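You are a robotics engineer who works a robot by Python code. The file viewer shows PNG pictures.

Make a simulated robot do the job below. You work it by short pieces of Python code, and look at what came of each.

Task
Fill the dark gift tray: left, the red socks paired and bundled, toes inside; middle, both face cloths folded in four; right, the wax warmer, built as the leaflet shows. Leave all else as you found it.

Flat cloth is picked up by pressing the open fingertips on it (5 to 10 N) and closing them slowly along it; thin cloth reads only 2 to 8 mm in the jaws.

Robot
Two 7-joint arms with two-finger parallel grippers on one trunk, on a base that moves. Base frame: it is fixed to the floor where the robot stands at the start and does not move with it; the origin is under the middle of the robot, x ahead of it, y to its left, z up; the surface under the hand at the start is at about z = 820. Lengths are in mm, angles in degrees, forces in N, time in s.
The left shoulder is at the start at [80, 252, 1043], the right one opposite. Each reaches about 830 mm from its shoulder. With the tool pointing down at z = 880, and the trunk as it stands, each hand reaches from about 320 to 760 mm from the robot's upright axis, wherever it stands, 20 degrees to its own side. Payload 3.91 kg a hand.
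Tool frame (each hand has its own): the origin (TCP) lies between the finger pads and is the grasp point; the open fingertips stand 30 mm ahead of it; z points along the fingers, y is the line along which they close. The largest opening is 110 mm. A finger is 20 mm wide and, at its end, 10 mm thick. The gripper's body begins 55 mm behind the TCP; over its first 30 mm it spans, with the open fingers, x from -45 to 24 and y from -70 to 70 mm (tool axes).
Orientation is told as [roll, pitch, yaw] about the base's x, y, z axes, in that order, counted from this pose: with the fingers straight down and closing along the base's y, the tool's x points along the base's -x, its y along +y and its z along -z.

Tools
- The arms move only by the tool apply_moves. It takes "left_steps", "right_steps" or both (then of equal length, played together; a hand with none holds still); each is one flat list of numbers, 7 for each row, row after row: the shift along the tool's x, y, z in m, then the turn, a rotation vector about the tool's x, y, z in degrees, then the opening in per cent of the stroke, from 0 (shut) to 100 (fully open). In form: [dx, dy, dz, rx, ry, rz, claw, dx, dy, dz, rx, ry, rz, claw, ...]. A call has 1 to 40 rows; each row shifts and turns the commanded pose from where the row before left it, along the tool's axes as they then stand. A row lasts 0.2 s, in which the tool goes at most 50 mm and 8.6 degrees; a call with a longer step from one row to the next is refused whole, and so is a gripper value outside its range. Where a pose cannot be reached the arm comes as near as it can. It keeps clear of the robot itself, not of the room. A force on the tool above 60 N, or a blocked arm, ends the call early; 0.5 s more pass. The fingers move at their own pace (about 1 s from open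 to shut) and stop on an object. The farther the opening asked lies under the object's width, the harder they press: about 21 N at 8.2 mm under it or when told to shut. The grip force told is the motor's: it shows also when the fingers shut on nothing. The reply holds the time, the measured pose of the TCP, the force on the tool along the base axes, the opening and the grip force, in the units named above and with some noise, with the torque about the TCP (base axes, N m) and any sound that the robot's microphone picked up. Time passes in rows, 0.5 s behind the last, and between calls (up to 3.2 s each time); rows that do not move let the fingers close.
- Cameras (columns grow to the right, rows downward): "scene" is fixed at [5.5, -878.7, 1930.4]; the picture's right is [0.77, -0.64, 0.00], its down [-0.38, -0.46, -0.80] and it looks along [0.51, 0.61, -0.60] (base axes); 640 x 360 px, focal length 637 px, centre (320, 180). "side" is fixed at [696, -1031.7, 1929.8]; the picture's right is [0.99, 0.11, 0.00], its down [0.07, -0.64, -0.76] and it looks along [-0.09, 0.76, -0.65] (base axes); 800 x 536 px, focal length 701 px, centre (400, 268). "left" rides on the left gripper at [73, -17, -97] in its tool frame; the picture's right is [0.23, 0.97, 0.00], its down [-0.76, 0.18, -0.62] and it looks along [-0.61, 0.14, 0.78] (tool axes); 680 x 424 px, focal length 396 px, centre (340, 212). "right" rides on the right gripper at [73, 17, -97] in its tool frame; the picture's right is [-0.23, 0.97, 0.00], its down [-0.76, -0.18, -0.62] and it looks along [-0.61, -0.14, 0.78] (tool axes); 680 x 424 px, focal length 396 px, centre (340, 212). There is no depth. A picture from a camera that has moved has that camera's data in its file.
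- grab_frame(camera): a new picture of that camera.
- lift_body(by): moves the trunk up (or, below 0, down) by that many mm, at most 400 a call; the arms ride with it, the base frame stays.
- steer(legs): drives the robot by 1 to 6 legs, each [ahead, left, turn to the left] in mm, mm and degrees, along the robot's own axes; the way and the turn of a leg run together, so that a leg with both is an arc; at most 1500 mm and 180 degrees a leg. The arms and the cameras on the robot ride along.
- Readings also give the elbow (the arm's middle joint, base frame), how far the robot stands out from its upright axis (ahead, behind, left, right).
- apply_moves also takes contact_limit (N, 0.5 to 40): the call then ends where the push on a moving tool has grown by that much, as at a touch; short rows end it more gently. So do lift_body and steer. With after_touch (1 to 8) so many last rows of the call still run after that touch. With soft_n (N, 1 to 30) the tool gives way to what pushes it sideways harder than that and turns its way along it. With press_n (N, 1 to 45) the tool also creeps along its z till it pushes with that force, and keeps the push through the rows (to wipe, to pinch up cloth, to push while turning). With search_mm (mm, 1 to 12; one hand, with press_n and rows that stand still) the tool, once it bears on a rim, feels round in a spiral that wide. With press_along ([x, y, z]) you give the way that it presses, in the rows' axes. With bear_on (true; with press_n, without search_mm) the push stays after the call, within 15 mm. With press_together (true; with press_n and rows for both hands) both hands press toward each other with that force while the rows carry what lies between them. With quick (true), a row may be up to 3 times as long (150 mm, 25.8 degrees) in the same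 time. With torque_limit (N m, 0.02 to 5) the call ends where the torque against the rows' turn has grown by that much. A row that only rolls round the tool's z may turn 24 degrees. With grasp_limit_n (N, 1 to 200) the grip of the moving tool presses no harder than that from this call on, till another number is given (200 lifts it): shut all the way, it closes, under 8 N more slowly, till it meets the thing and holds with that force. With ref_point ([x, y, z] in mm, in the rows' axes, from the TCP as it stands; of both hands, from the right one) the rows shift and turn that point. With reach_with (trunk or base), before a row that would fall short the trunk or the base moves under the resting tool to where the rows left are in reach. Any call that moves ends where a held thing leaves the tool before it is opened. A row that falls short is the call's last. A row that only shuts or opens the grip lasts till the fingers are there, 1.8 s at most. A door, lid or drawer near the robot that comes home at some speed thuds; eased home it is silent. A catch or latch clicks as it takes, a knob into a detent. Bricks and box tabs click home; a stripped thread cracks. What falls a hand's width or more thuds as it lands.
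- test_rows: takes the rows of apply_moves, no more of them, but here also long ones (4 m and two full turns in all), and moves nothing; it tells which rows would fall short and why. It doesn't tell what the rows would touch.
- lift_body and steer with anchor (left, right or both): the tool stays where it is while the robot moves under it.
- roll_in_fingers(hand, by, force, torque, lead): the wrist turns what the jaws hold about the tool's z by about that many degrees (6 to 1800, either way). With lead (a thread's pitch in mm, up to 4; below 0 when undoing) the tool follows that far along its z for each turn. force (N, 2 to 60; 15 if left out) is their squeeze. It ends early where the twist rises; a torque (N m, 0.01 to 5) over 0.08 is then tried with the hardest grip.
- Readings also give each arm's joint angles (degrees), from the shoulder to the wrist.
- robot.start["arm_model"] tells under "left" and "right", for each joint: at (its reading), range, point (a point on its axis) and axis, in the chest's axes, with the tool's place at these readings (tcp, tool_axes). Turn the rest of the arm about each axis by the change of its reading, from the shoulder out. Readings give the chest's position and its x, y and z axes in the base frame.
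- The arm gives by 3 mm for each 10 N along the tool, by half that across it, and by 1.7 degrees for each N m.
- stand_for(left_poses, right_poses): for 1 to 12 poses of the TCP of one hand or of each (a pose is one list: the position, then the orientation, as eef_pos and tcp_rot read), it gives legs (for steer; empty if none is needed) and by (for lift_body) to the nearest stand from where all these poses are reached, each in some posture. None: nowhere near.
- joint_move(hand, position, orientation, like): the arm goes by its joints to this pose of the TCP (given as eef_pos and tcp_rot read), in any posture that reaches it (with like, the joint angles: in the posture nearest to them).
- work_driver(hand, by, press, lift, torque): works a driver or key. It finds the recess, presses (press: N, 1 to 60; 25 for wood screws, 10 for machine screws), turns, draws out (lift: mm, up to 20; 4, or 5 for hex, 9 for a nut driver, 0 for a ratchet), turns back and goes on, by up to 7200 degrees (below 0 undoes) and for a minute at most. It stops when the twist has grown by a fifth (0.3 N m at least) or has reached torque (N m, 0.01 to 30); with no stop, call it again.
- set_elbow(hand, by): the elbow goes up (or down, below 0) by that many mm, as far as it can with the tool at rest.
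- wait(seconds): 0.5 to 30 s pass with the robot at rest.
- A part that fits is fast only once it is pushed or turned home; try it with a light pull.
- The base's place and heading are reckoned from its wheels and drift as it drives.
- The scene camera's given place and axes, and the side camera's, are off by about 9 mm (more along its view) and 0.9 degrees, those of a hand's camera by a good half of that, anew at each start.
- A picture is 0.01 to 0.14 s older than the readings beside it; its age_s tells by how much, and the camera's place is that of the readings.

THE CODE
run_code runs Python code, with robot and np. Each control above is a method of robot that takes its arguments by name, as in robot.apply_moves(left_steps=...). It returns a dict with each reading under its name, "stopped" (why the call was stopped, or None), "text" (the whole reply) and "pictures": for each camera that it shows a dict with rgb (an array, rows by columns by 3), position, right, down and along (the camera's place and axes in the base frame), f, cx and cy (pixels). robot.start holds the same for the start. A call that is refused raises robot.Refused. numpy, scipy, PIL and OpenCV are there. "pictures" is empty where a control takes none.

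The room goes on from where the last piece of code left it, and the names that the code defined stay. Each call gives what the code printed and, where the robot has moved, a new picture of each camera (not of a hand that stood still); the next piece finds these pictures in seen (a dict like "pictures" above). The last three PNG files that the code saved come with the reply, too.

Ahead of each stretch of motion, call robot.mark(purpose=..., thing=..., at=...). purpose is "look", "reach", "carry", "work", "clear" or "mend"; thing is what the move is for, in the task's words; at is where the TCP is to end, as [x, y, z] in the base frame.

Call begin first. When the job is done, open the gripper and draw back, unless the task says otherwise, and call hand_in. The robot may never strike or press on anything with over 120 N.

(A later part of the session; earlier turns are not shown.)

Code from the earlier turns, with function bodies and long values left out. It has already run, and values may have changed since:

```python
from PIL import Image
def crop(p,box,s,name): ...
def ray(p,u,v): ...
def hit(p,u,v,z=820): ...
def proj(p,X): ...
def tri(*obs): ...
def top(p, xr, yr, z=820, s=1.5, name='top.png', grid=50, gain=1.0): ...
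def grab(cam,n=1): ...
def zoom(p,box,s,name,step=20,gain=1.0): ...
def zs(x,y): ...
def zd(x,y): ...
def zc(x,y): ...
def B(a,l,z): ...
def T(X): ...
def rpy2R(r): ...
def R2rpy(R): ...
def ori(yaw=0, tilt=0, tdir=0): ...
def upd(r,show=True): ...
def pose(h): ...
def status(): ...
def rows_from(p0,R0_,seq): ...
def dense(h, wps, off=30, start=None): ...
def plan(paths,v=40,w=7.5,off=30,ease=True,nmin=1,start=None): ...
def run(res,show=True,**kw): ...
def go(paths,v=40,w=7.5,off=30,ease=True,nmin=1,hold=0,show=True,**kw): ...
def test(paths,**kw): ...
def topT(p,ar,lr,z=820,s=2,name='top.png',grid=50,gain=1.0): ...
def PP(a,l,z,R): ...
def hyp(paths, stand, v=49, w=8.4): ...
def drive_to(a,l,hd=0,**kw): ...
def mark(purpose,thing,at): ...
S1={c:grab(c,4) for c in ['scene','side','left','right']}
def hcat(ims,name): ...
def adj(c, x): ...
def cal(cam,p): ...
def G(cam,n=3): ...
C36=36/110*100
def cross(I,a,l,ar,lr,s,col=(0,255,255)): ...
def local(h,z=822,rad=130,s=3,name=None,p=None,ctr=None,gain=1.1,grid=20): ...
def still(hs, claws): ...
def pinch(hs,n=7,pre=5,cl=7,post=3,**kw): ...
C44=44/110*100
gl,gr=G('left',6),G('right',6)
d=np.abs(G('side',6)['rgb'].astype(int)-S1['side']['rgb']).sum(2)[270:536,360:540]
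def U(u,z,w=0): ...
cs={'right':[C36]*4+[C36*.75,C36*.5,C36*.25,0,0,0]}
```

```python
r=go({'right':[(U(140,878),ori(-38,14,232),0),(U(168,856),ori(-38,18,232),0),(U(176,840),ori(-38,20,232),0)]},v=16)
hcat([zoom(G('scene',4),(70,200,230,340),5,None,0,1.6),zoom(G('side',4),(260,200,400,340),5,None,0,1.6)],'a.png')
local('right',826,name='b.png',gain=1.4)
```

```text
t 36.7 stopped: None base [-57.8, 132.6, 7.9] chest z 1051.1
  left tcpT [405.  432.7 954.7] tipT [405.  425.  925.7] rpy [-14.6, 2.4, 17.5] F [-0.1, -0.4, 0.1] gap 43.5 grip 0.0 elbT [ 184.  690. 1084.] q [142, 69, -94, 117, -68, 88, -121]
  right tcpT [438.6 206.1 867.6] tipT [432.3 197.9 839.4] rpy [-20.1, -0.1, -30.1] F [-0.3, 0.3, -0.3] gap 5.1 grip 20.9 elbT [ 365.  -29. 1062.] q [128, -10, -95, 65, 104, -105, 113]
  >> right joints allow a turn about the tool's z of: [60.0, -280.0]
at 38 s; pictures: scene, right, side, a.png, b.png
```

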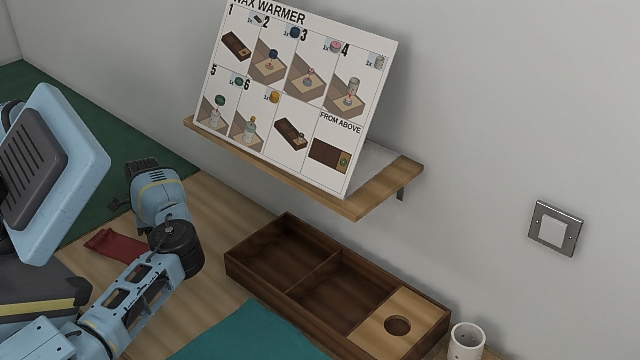

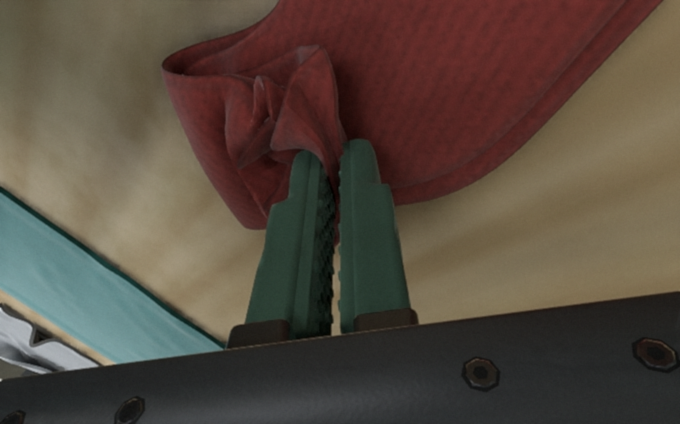

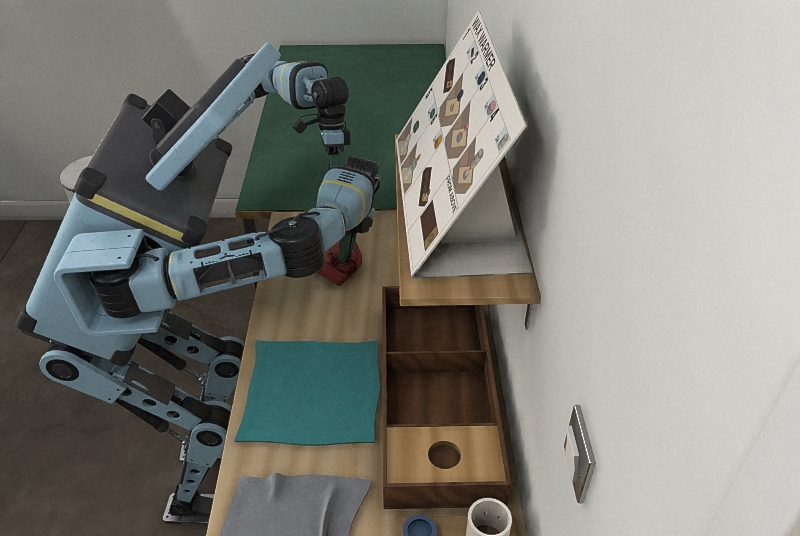

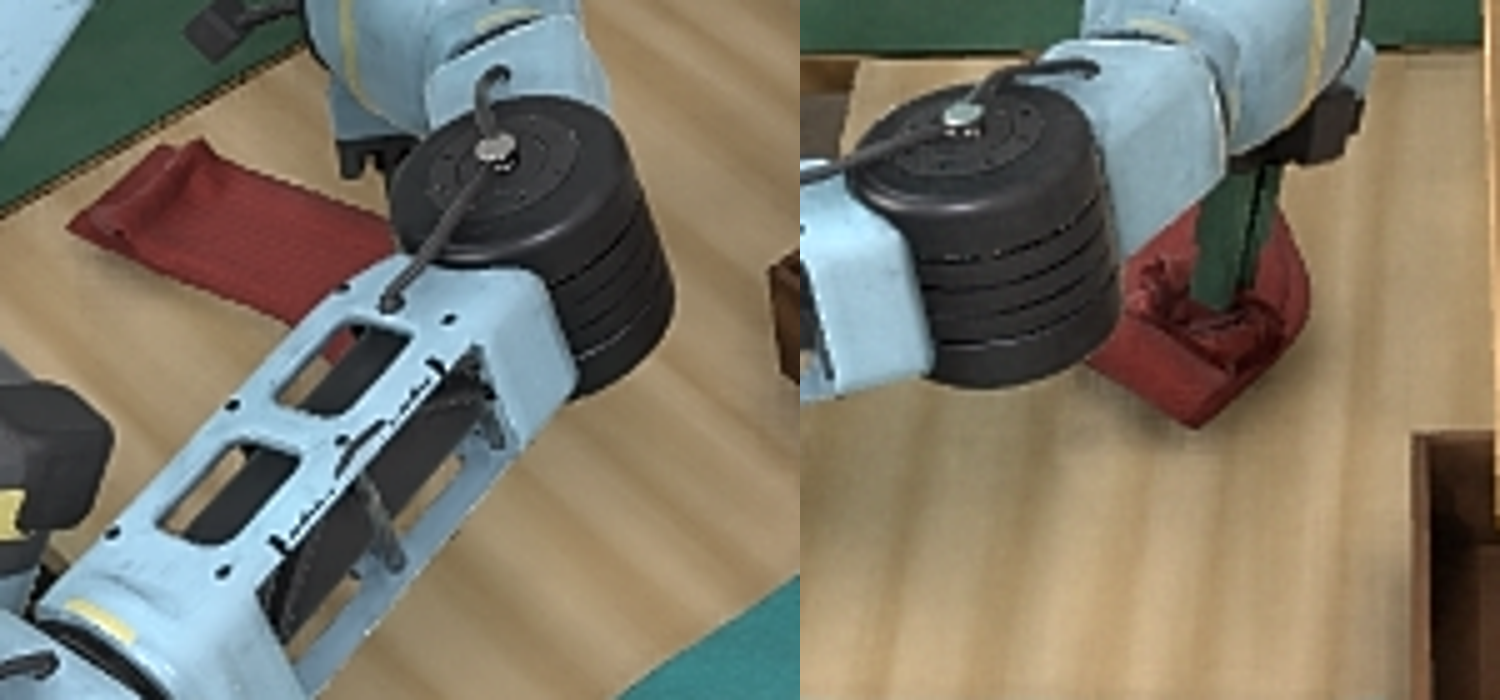

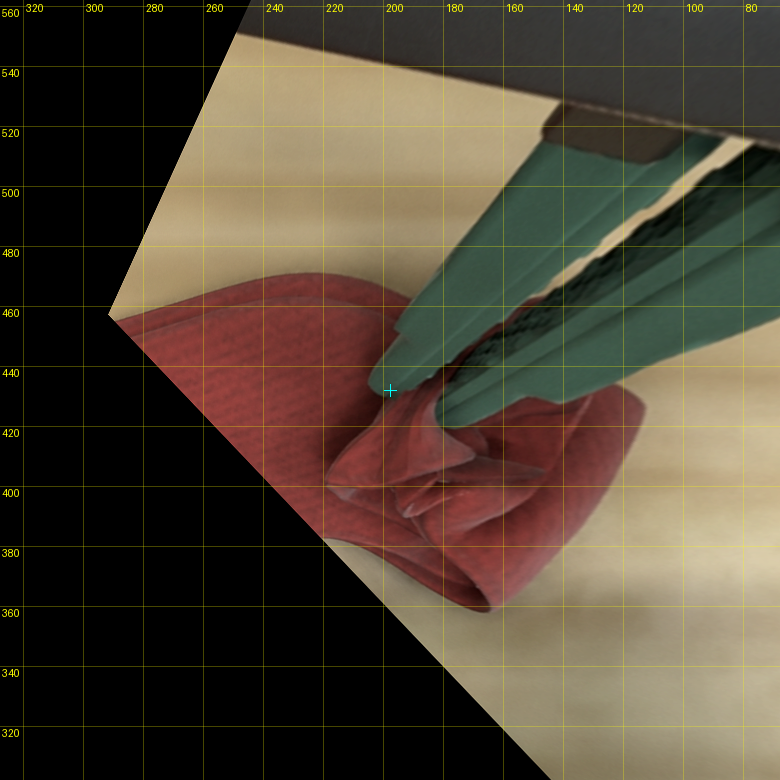

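```python
mark('clear','red socks',B(370,-40,960))
C24=24/110*100
r=run(plan({'right':[(U(184,841),None,C24)]},v=3,ease=False),show=False)
r=go({'right':[(U(190,880),ori(-38,15,232),C24),(B(400,90,925),ori(-25),C24),(B(380,-50,935),ori(-10),C44)]},v=40)
hcat([topT(G(c,4),(280,560),(60,440),z=826,s=2.2,name=None,gain=1.5) for c in ('side','scene')],'a.png')
```

```text
t 41.1 stopped: None base [-57.8, 132.6, 7.9] chest z 1053.6
  left tcpT [405.2 432.9 954.3] tipT [405.2 425.3 925.3] rpy [-14.6, 2.4, 17.5] F [-0.1, -0.3, 0.1] gap 43.5 grip 0.0 elbT [ 184.  690. 1086.] q [141, 69, -94, 117, -69, 87, -121]
  right tcpT [379.8 -50.1 965.5] tipT [379.9 -50.1 935.5] rpy [0.1, -0.1, -2.0] F [0.1, -0.1, -0.3] gap 44.2 grip 0.0 elbT [ 287. -337. 1088.] q [133, 47, -79, 122, 105, -101, 88]
  >> right joints allow a turn about the tool's z of: [90.0, -260.0]
at 41 s; pictures: scene, right, side, a.png
```

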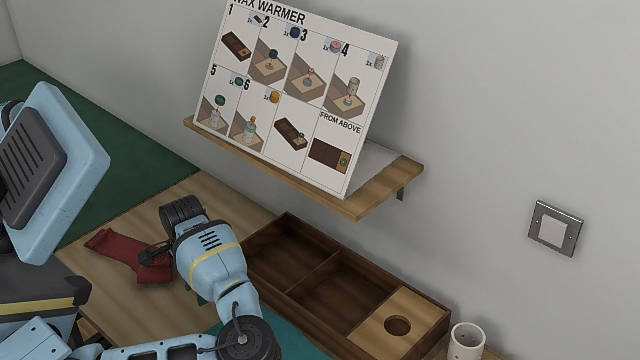

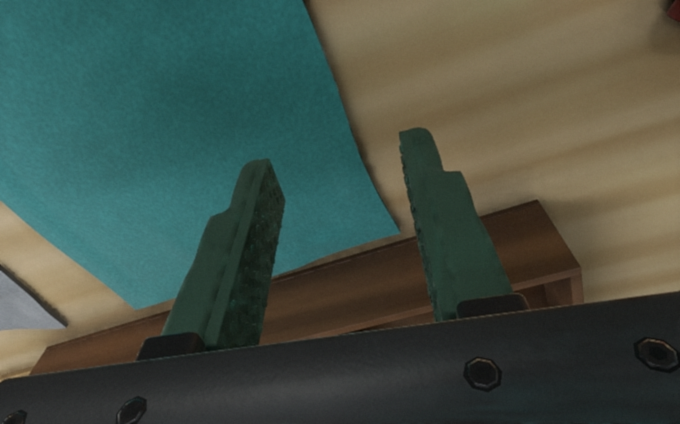

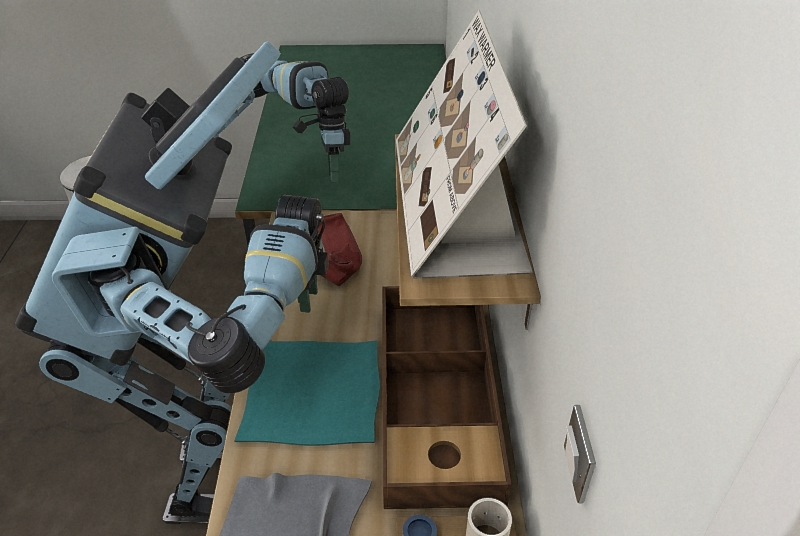

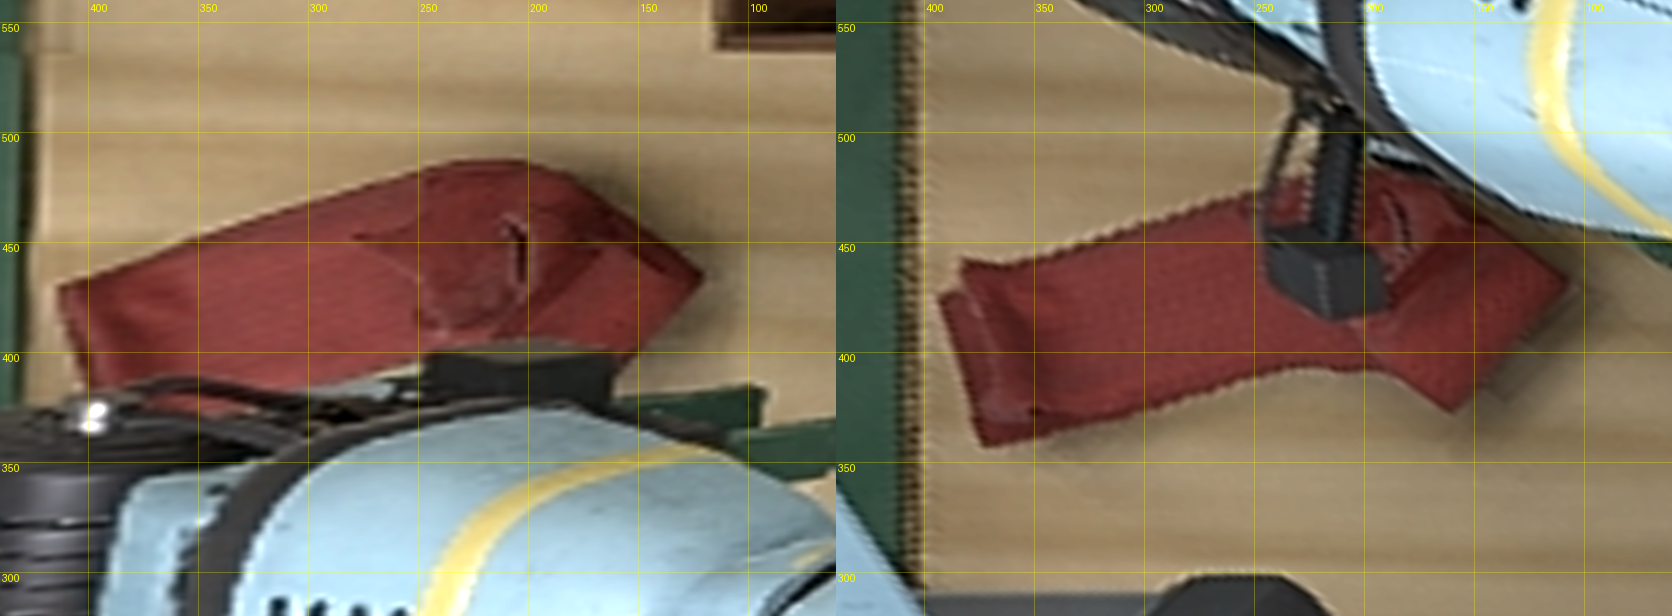

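```python
C50=50/110*100
Lp=[(B(420,290,935),ori(-12,5,-90),C50),(B(405,150,900),ori(-38),C50)]
test({'left':Lp})
mark('reach','red socks',B(405,150,930))
r=go({'left':Lp},v=40)
gl=G('left',5)
hcat([local('left',832,p=gl,gain=1.2,ctr=(420,200,0)),zoom(gl,(240,0,680,260),2.2,None,0,1.3)],'a.png')
```

```text
every row is in reach
t 43.4 stopped: None base [-57.8, 132.6, 7.9] chest z 1054.6
  left tcpT [406.  150.3 930.3] tipT [406.  150.3 900.3] rpy [0.1, 0.1, -29.9] F [-0.1, -0.2, 0.1] gap 49.6 grip 0.1 elbT [ 360.  454. 1126.] q [138, 16, -93, 104, -76, 88, -131]
  right tcpT [380.3 -49.8 965.5] tipT [380.3 -49.8 935.5] rpy [0.0, -0.1, -2.1] F [0.3, -0.1, -0.2] gap 44.2 grip 0.1 elbT [ 287. -336. 1089.] q [133, 47, -79, 122, 105, -101, 88]
  >> left joints allow a turn about the tool's z of: [40.0, -320.0]
at 43 s; pictures: scene, left, side, a.png
```

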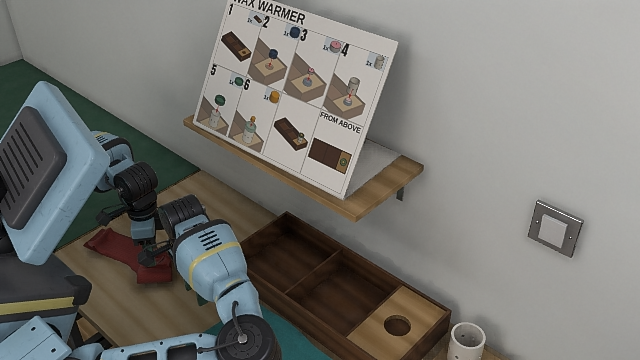

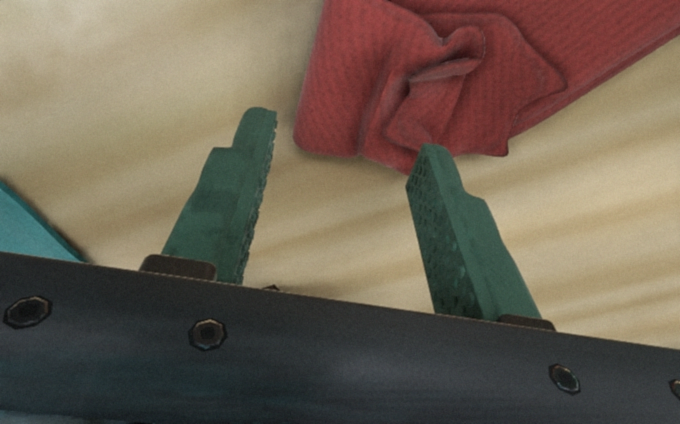

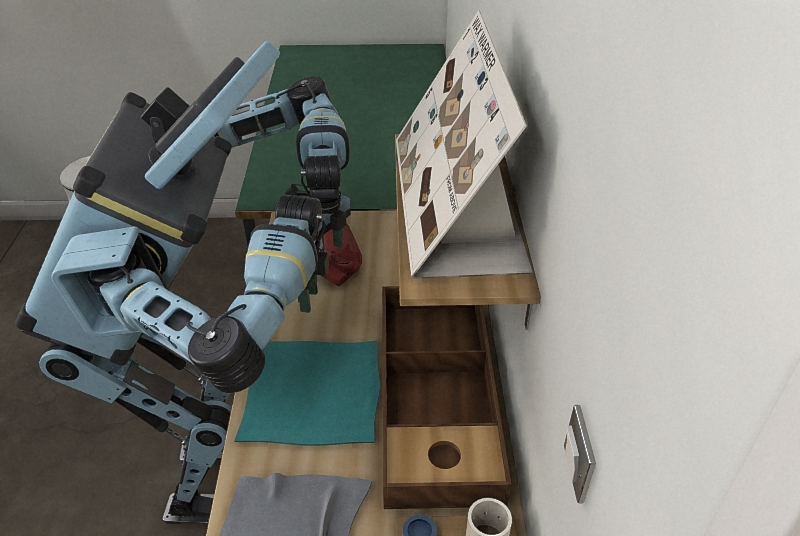

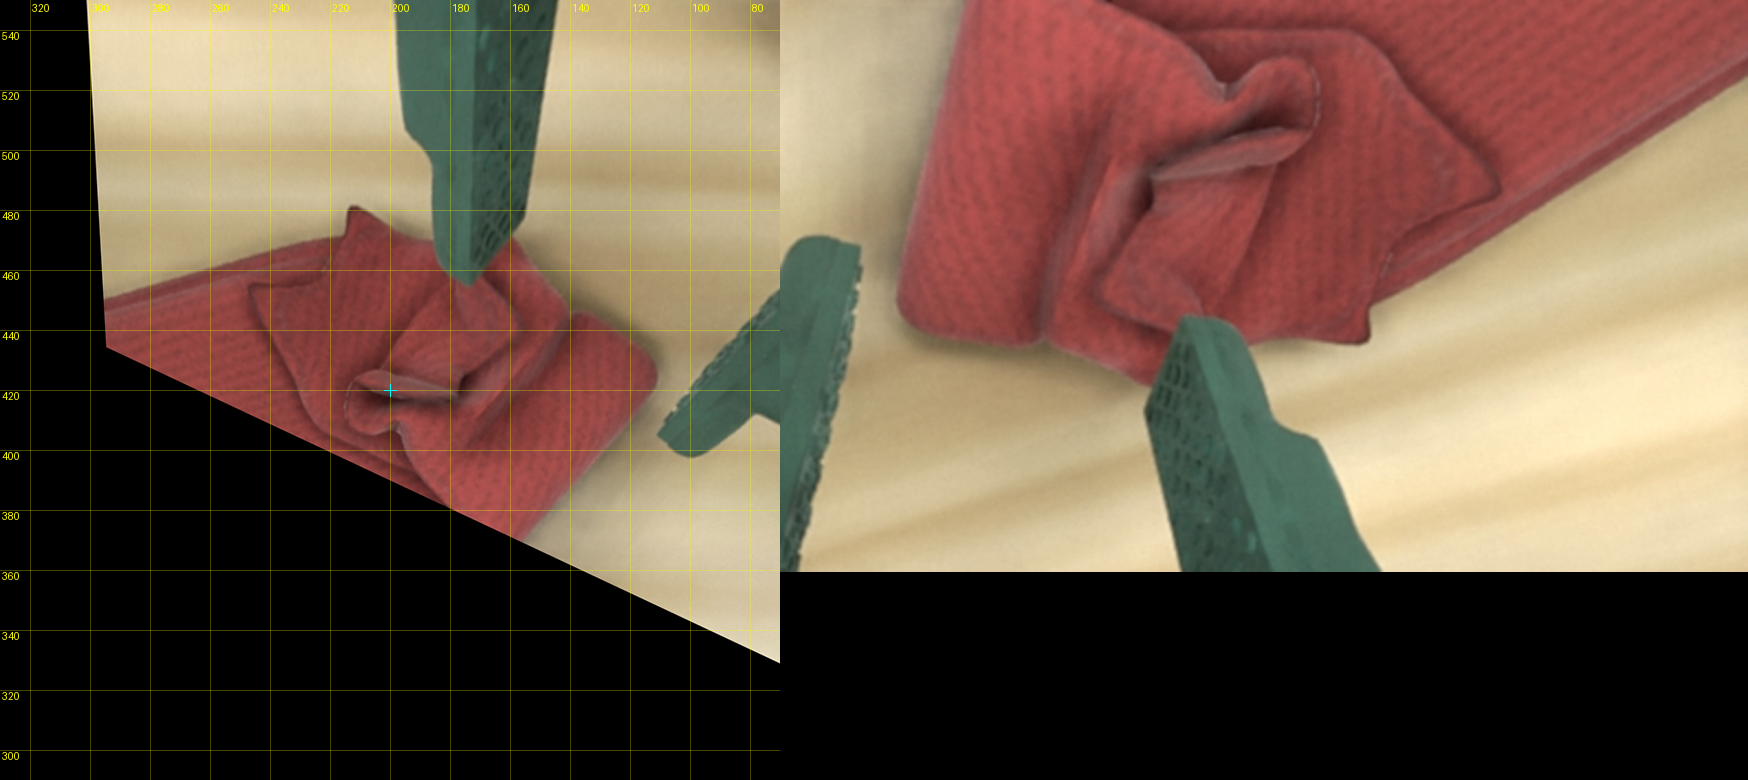

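```python
C38=38/110*100
Rg=ori(-39,8,51)
mark('reach','red socks',B(403,142,860))
r=go({'left':[(B(405,144,836),Rg,C38)]},v=25,show=False)
cs={'left':[C38]*4+[C38*.7,C38*.4,0,0,0]}
r=run(still(['left'],cs),press_n=7)
```

```text
t 47.5 stopped: None base [-57.8, 132.6, 7.9] chest z 1054.6
  left tcpT [403.8 141.3 859.5] tipT [406.7 144.5 829.8] rpy [8.3, -0.5, -30.9] F [0.1, 1.0, 7.6] gap 7.0 grip 17.4 elbT [ 368.  423. 1108.] q [136, 11, -102, 105, -86, 84, -126]
  right tcpT [380.  -49.8 965.6] tipT [380.  -49.8 935.6] rpy [0.0, -0.1, -2.1] F [0.2, 0.0, 0.2] gap 44.2 grip 0.1 elbT [ 287. -336. 1089.] q [133, 47, -79, 122, 105, -101, 88]
  >> left joints allow a turn about the tool's z of: [40.0, -300.0]
at 48 s; pictures: scene, left, side
```

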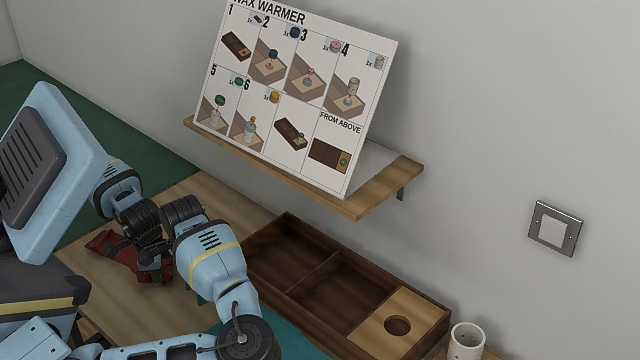

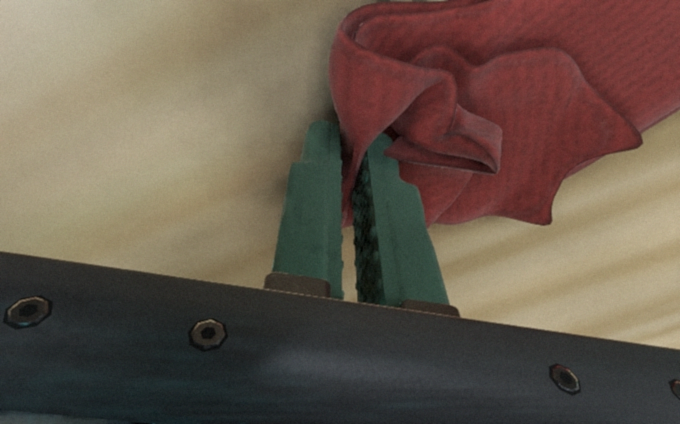

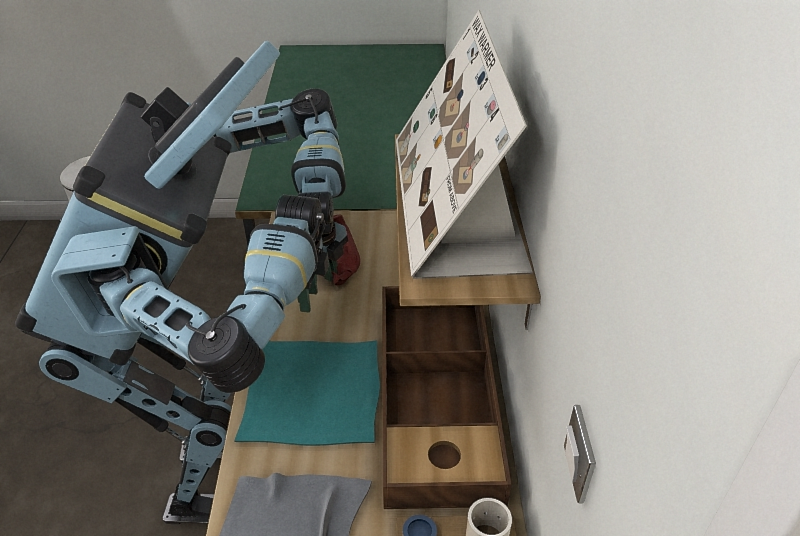

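```python
mark('work','red socks',B(408,315,878))
Lp=[(B(409,160,872),ori(-33),0),(B(413,195,915),ori(-15,8,-90),0),(B(416,232,930),ori(0,18,-85),0)]
test({'left':Lp+[(B(415,275,900),ori(12,35,-76),0),(B(412,295,852),ori(17,45,-73),0)]})
r=go({'left':Lp},v=18,w=6)
hcat([zoom(G('scene',4),(70,200,230,340),5,None,0,1.6),zoom(G('side',4),(260,180,400,320),5,None,0,1.6)],'a.png')
```

```text
every row is in reach
t 50.7 stopped: None base [-57.8, 132.6, 7.9] chest z 1055.0
  left tcpT [416.  241.2 954.9] tipT [416.5 231.9 926.4] rpy [-18.1, -0.8, 8.4] F [-0.1, 0.2, -0.4] gap 6.4 grip 15.7 elbT [ 304.  589. 1109.] q [138, 42, -90, 116, -73, 76, -105]
  right tcpT [380.4 -50.1 965.4] tipT [380.5 -50.1 935.4] rpy [0.0, -0.1, -2.1] F [0.1, -0.2, -0.3] gap 44.2 grip 0.1 elbT [ 287. -337. 1089.] q [132, 47, -79, 122, 105, -101, 88]
  >> left joints allow a turn about the tool's z of: [70.0, -290.0]
at 51 s; pictures: scene, left, side, a.png
```

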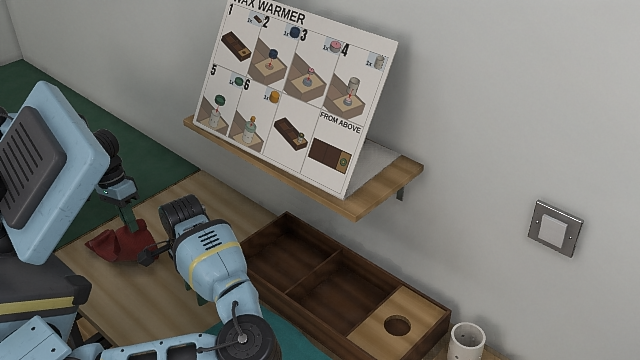

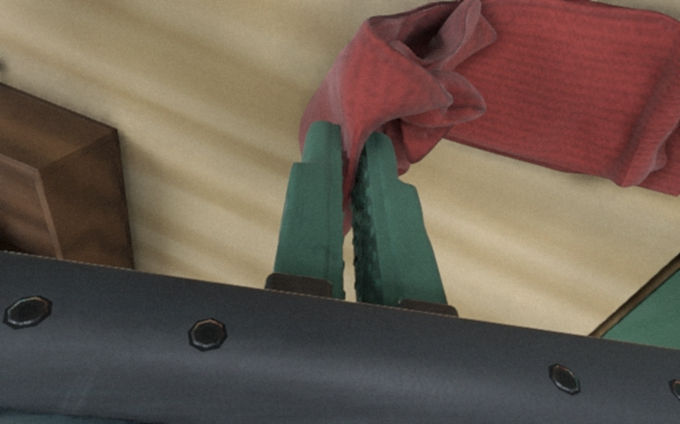

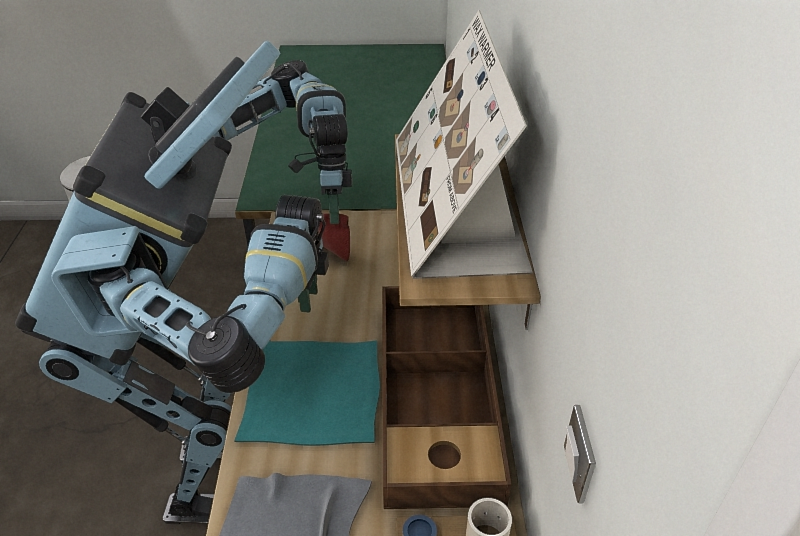

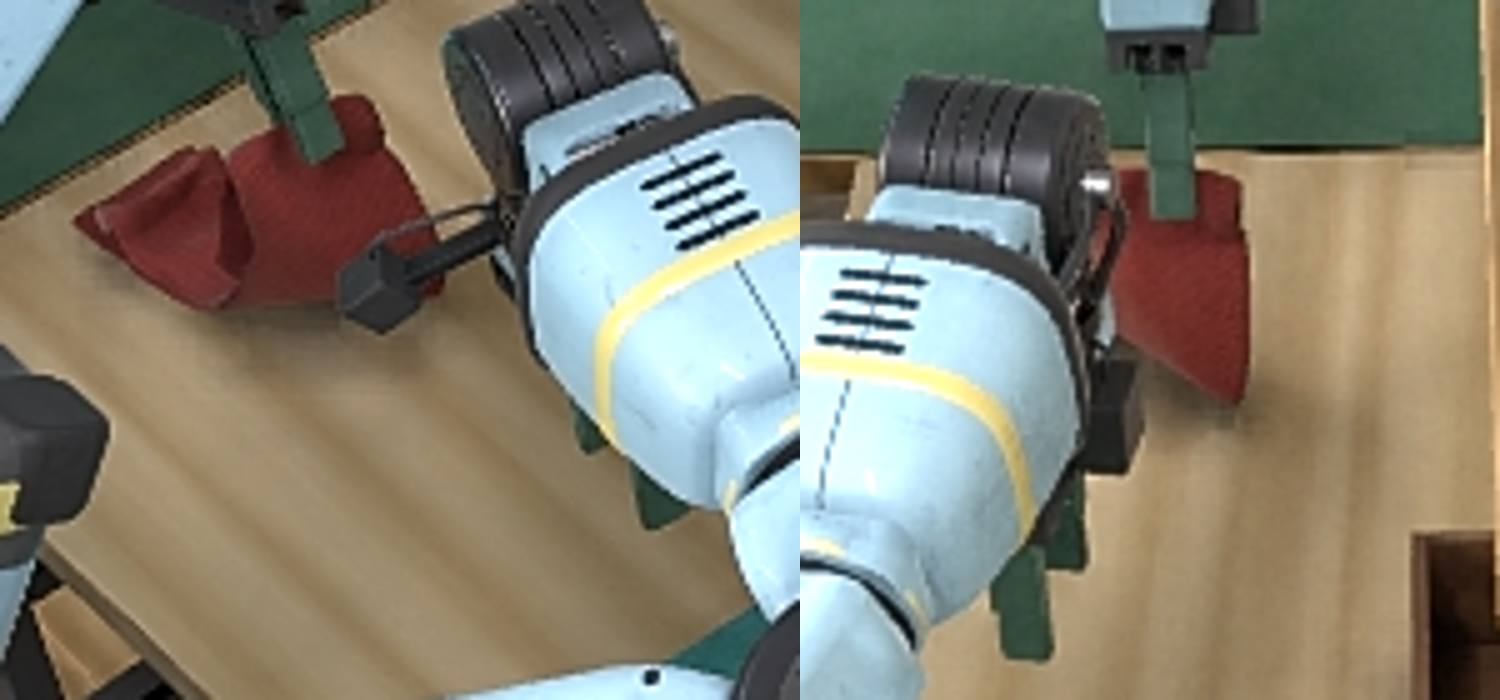

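```python
gl=G('left',6)
zoom(gl,(270,0,680,260),4,'a.png',0,1.3)
hcat([local('left',828,p=gl,gain=1.2,ctr=(420,300,0)),topT(G('scene',6),(290,550),(170,430),z=826,s=3,name=None,gain=1.6)],'b.png')
```

```text
at 51 s; pictures: a.png, b.png
```

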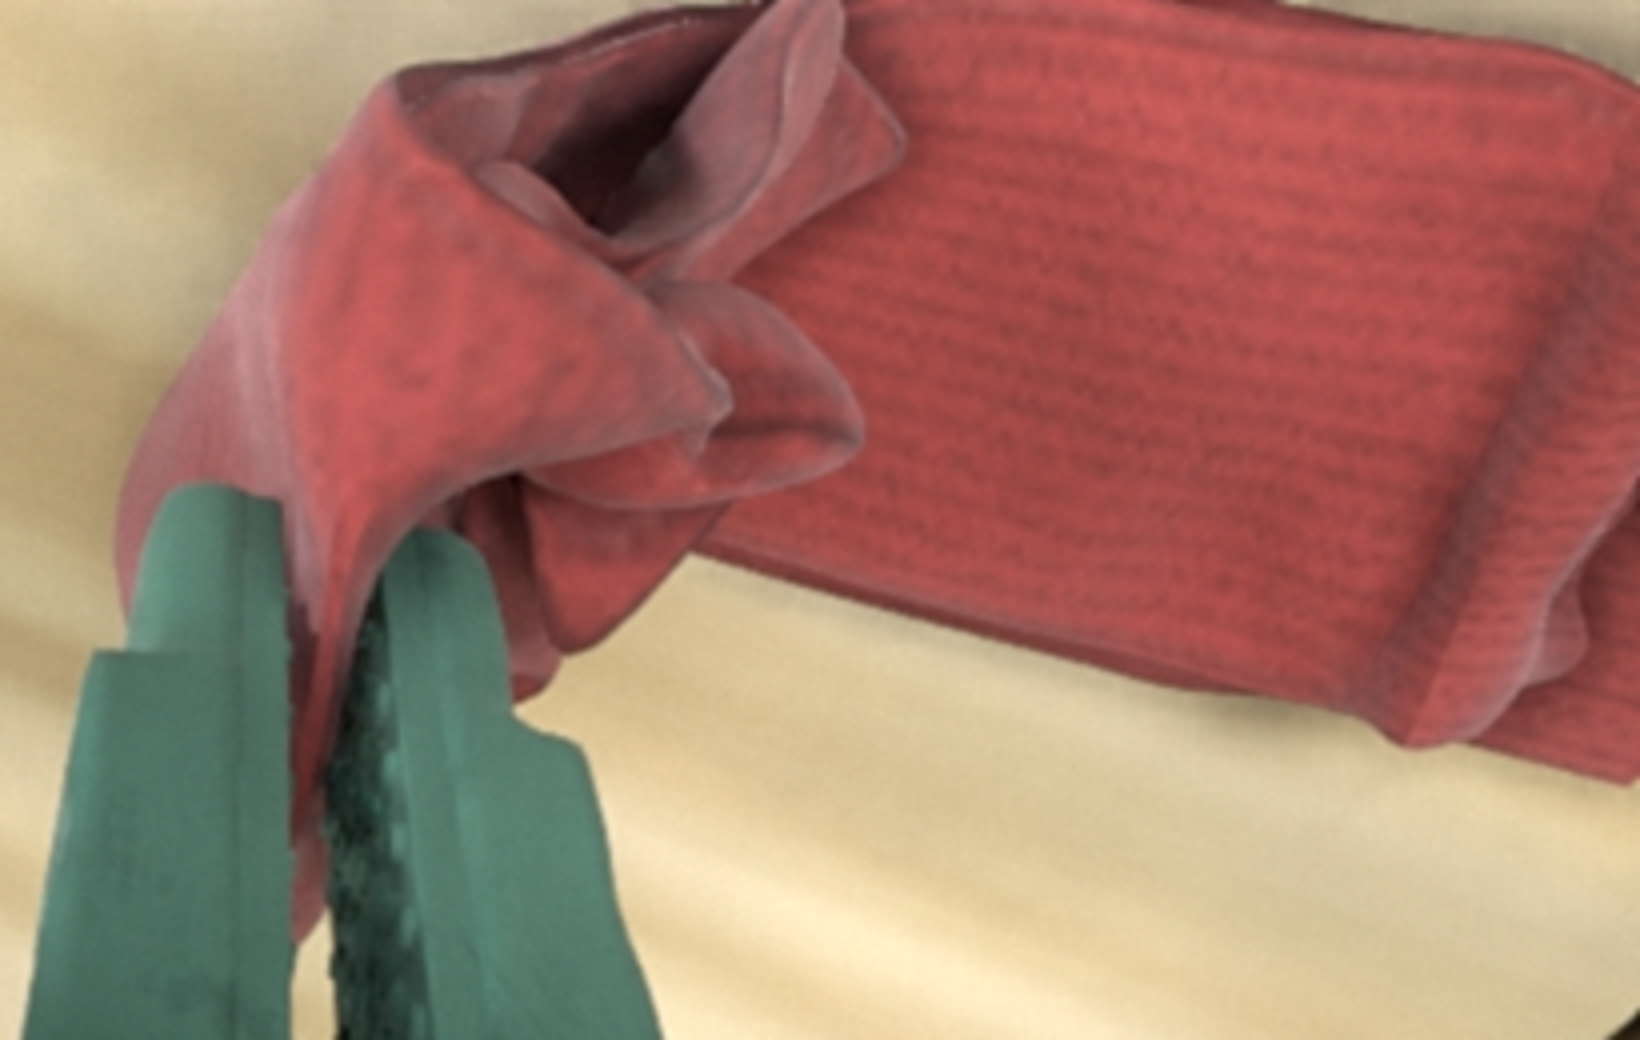

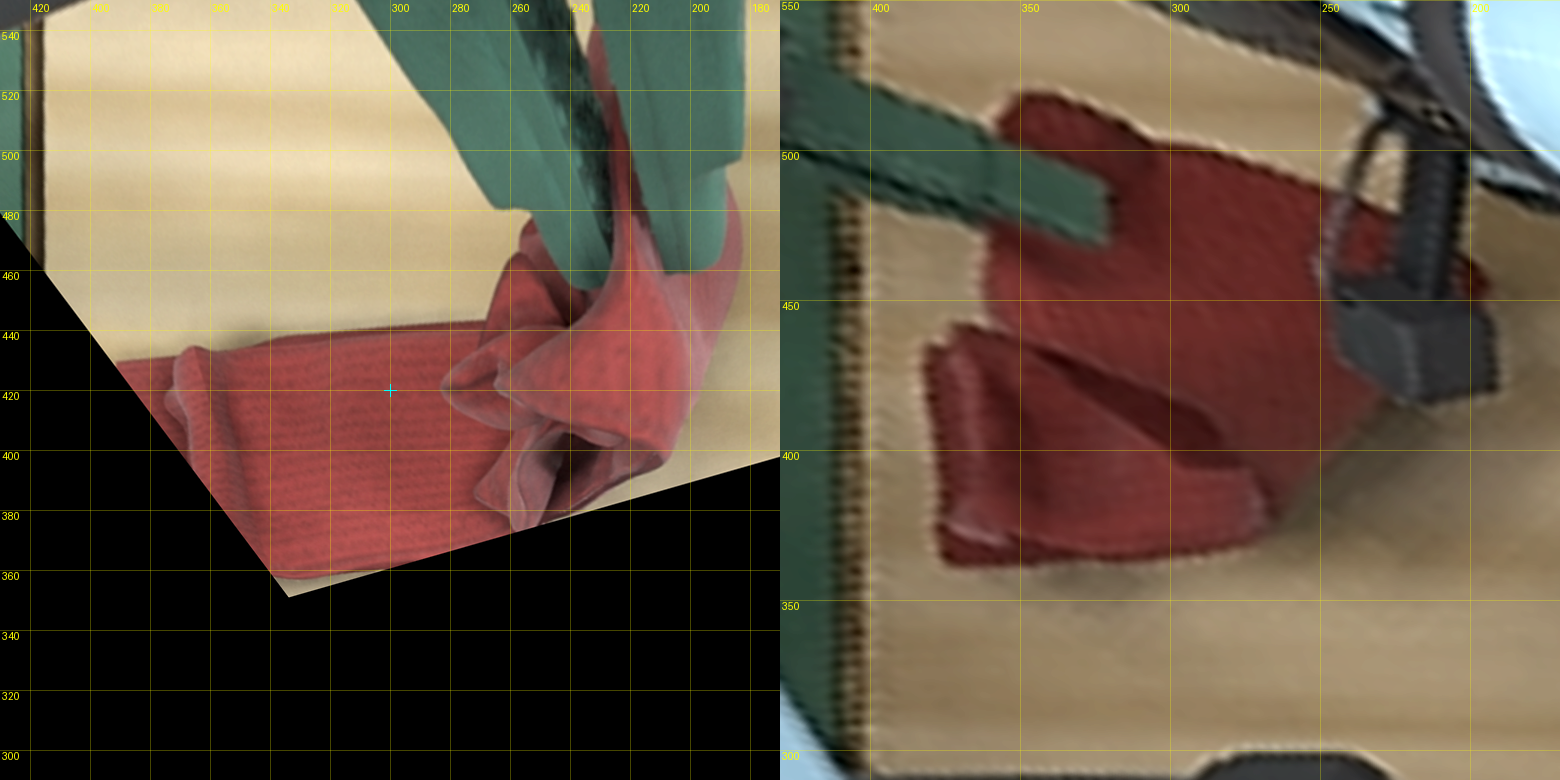

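```python
Lp=[(B(409,268,914),ori(4,32,-86),0),(B(402,293,884),ori(6,42,-84),0),(B(400,298,855),ori(6,48,-84),0)]
r=go({'left':Lp},v=15,w=5)
hcat([zoom(G('scene',4),(70,200,230,340),5,None,0,1.6),zoom(G('side',4),(260,180,400,320),5,None,0,1.6)],'a.png')
zoom(G('left',4),(200,0,600,280),3,'b.png',0,1.3)
```

```text
t 53.5 stopped: None base [-57.8, 132.6, 7.9] chest z 1055.4
  left tcpT [397.7 320.6 875. ] tipT [400.  298.4 854.9] rpy [-48.0, -0.2, 13.8] F [0.7, -0.6, 0.4] gap 6.4 grip 15.9 elbT [ 181.  693. 1025.] q [115, 70, -89, 125, -66, 46, -133]
  right tcpT [380.2 -50.  965.6] tipT [380.3 -50.  935.6] rpy [0.0, -0.1, -2.1] F [0.0, -0.4, -0.3] gap 44.2 grip 0.1 elbT [ 287. -337. 1090.] q [132, 47, -80, 122, 105, -101, 88]
  >> left joints allow a turn about the tool's z of: [40.0, -330.0]
at 54 s; pictures: scene, left, side, a.png, b.png
```

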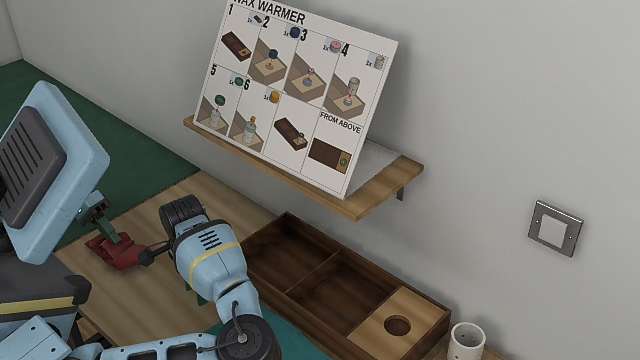

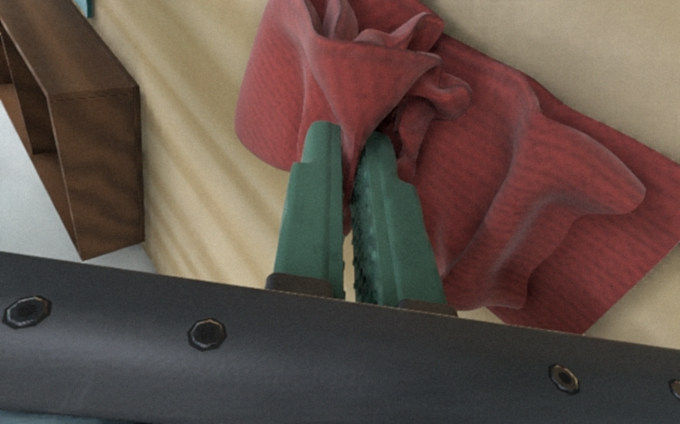

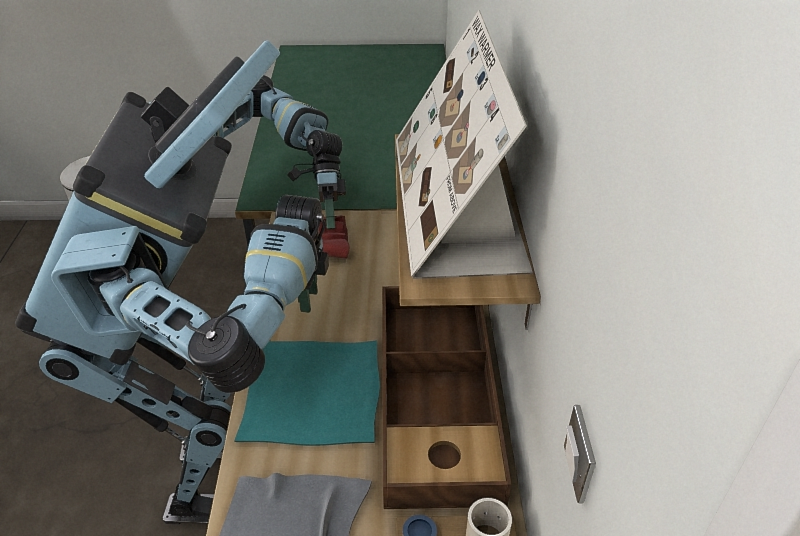

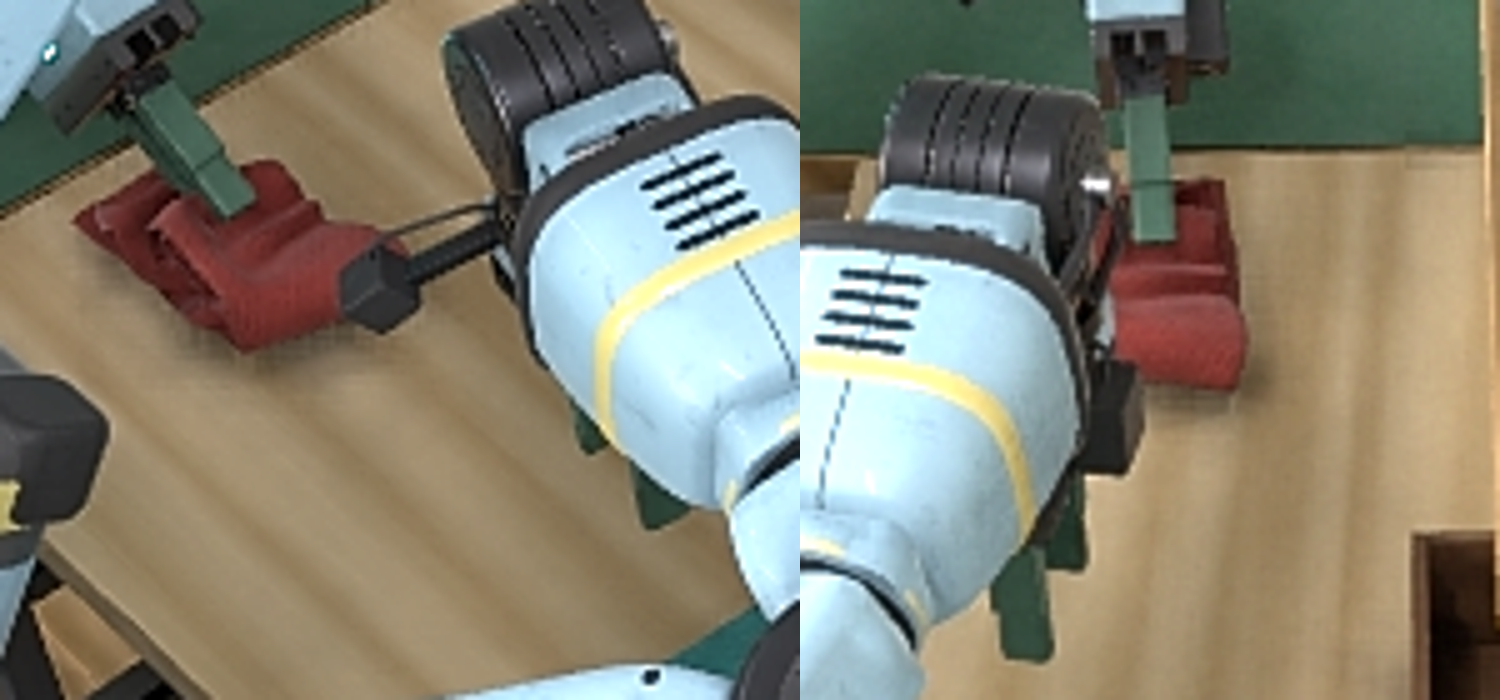

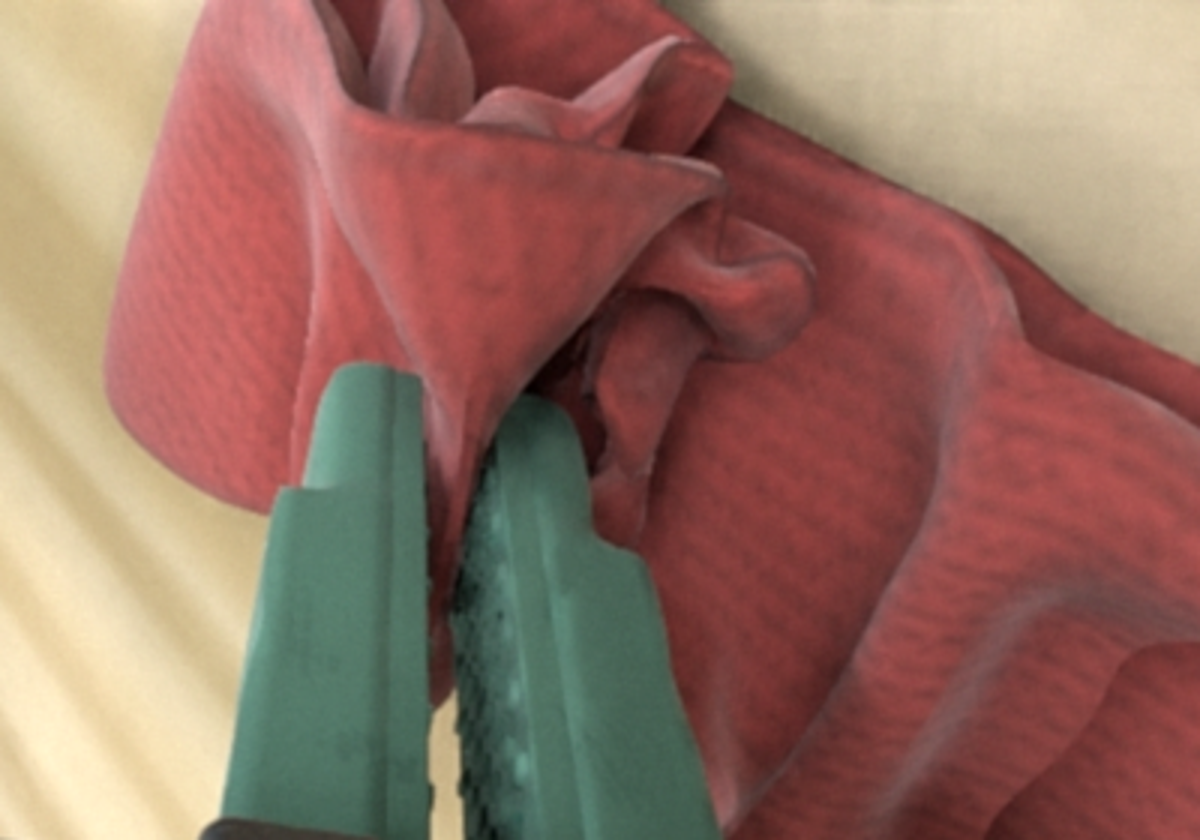

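```python
mark('clear','red socks',B(398,372,915))
r=run(plan({'left':[(B(400,297,857),None,20)]},v=1,ease=False,nmin=2),show=False)
mark('reach','red socks',B(398,372,915))
r=go({'left':[(B(398,322,880),ori(6,40,-84),22),(B(396,352,892),ori(4,18,-84),26),(B(396,368,886),ori(3),28)]},v=25)
gl=G('left',5)
hcat([local('left',830,p=gl,gain=1.2,ctr=(410,310,0)),topT(G('scene',6),(280,540),(180,440),z=830,s=3,name=None,gain=1.6)],'b.png')
```

```text
t 57.6 stopped: None base [-57.8, 132.6, 7.9] chest z 1054.3
  left tcpT [396.9 368.1 915.6] tipT [396.8 368.2 885.6] rpy [0.1, 0.1, 11.1] F [-0.1, 0.2, -0.5] gap 29.4 grip 0.1 elbT [ 257.  642. 1093.] q [137, 54, -94, 123, -80, 92, -109]
  right tcpT [380.1 -50.  964.8] tipT [380.1 -50.  934.8] rpy [0.0, 0.0, -2.1] F [0.0, 0.0, -0.3] gap 44.2 grip 0.2 elbT [ 287. -336. 1088.] q [133, 47, -79, 122, 105, -101, 88]
  >> left joints allow a turn about the tool's z of: [60.0, -280.0]
at 58 s; pictures: scene, left, side, b.png
```

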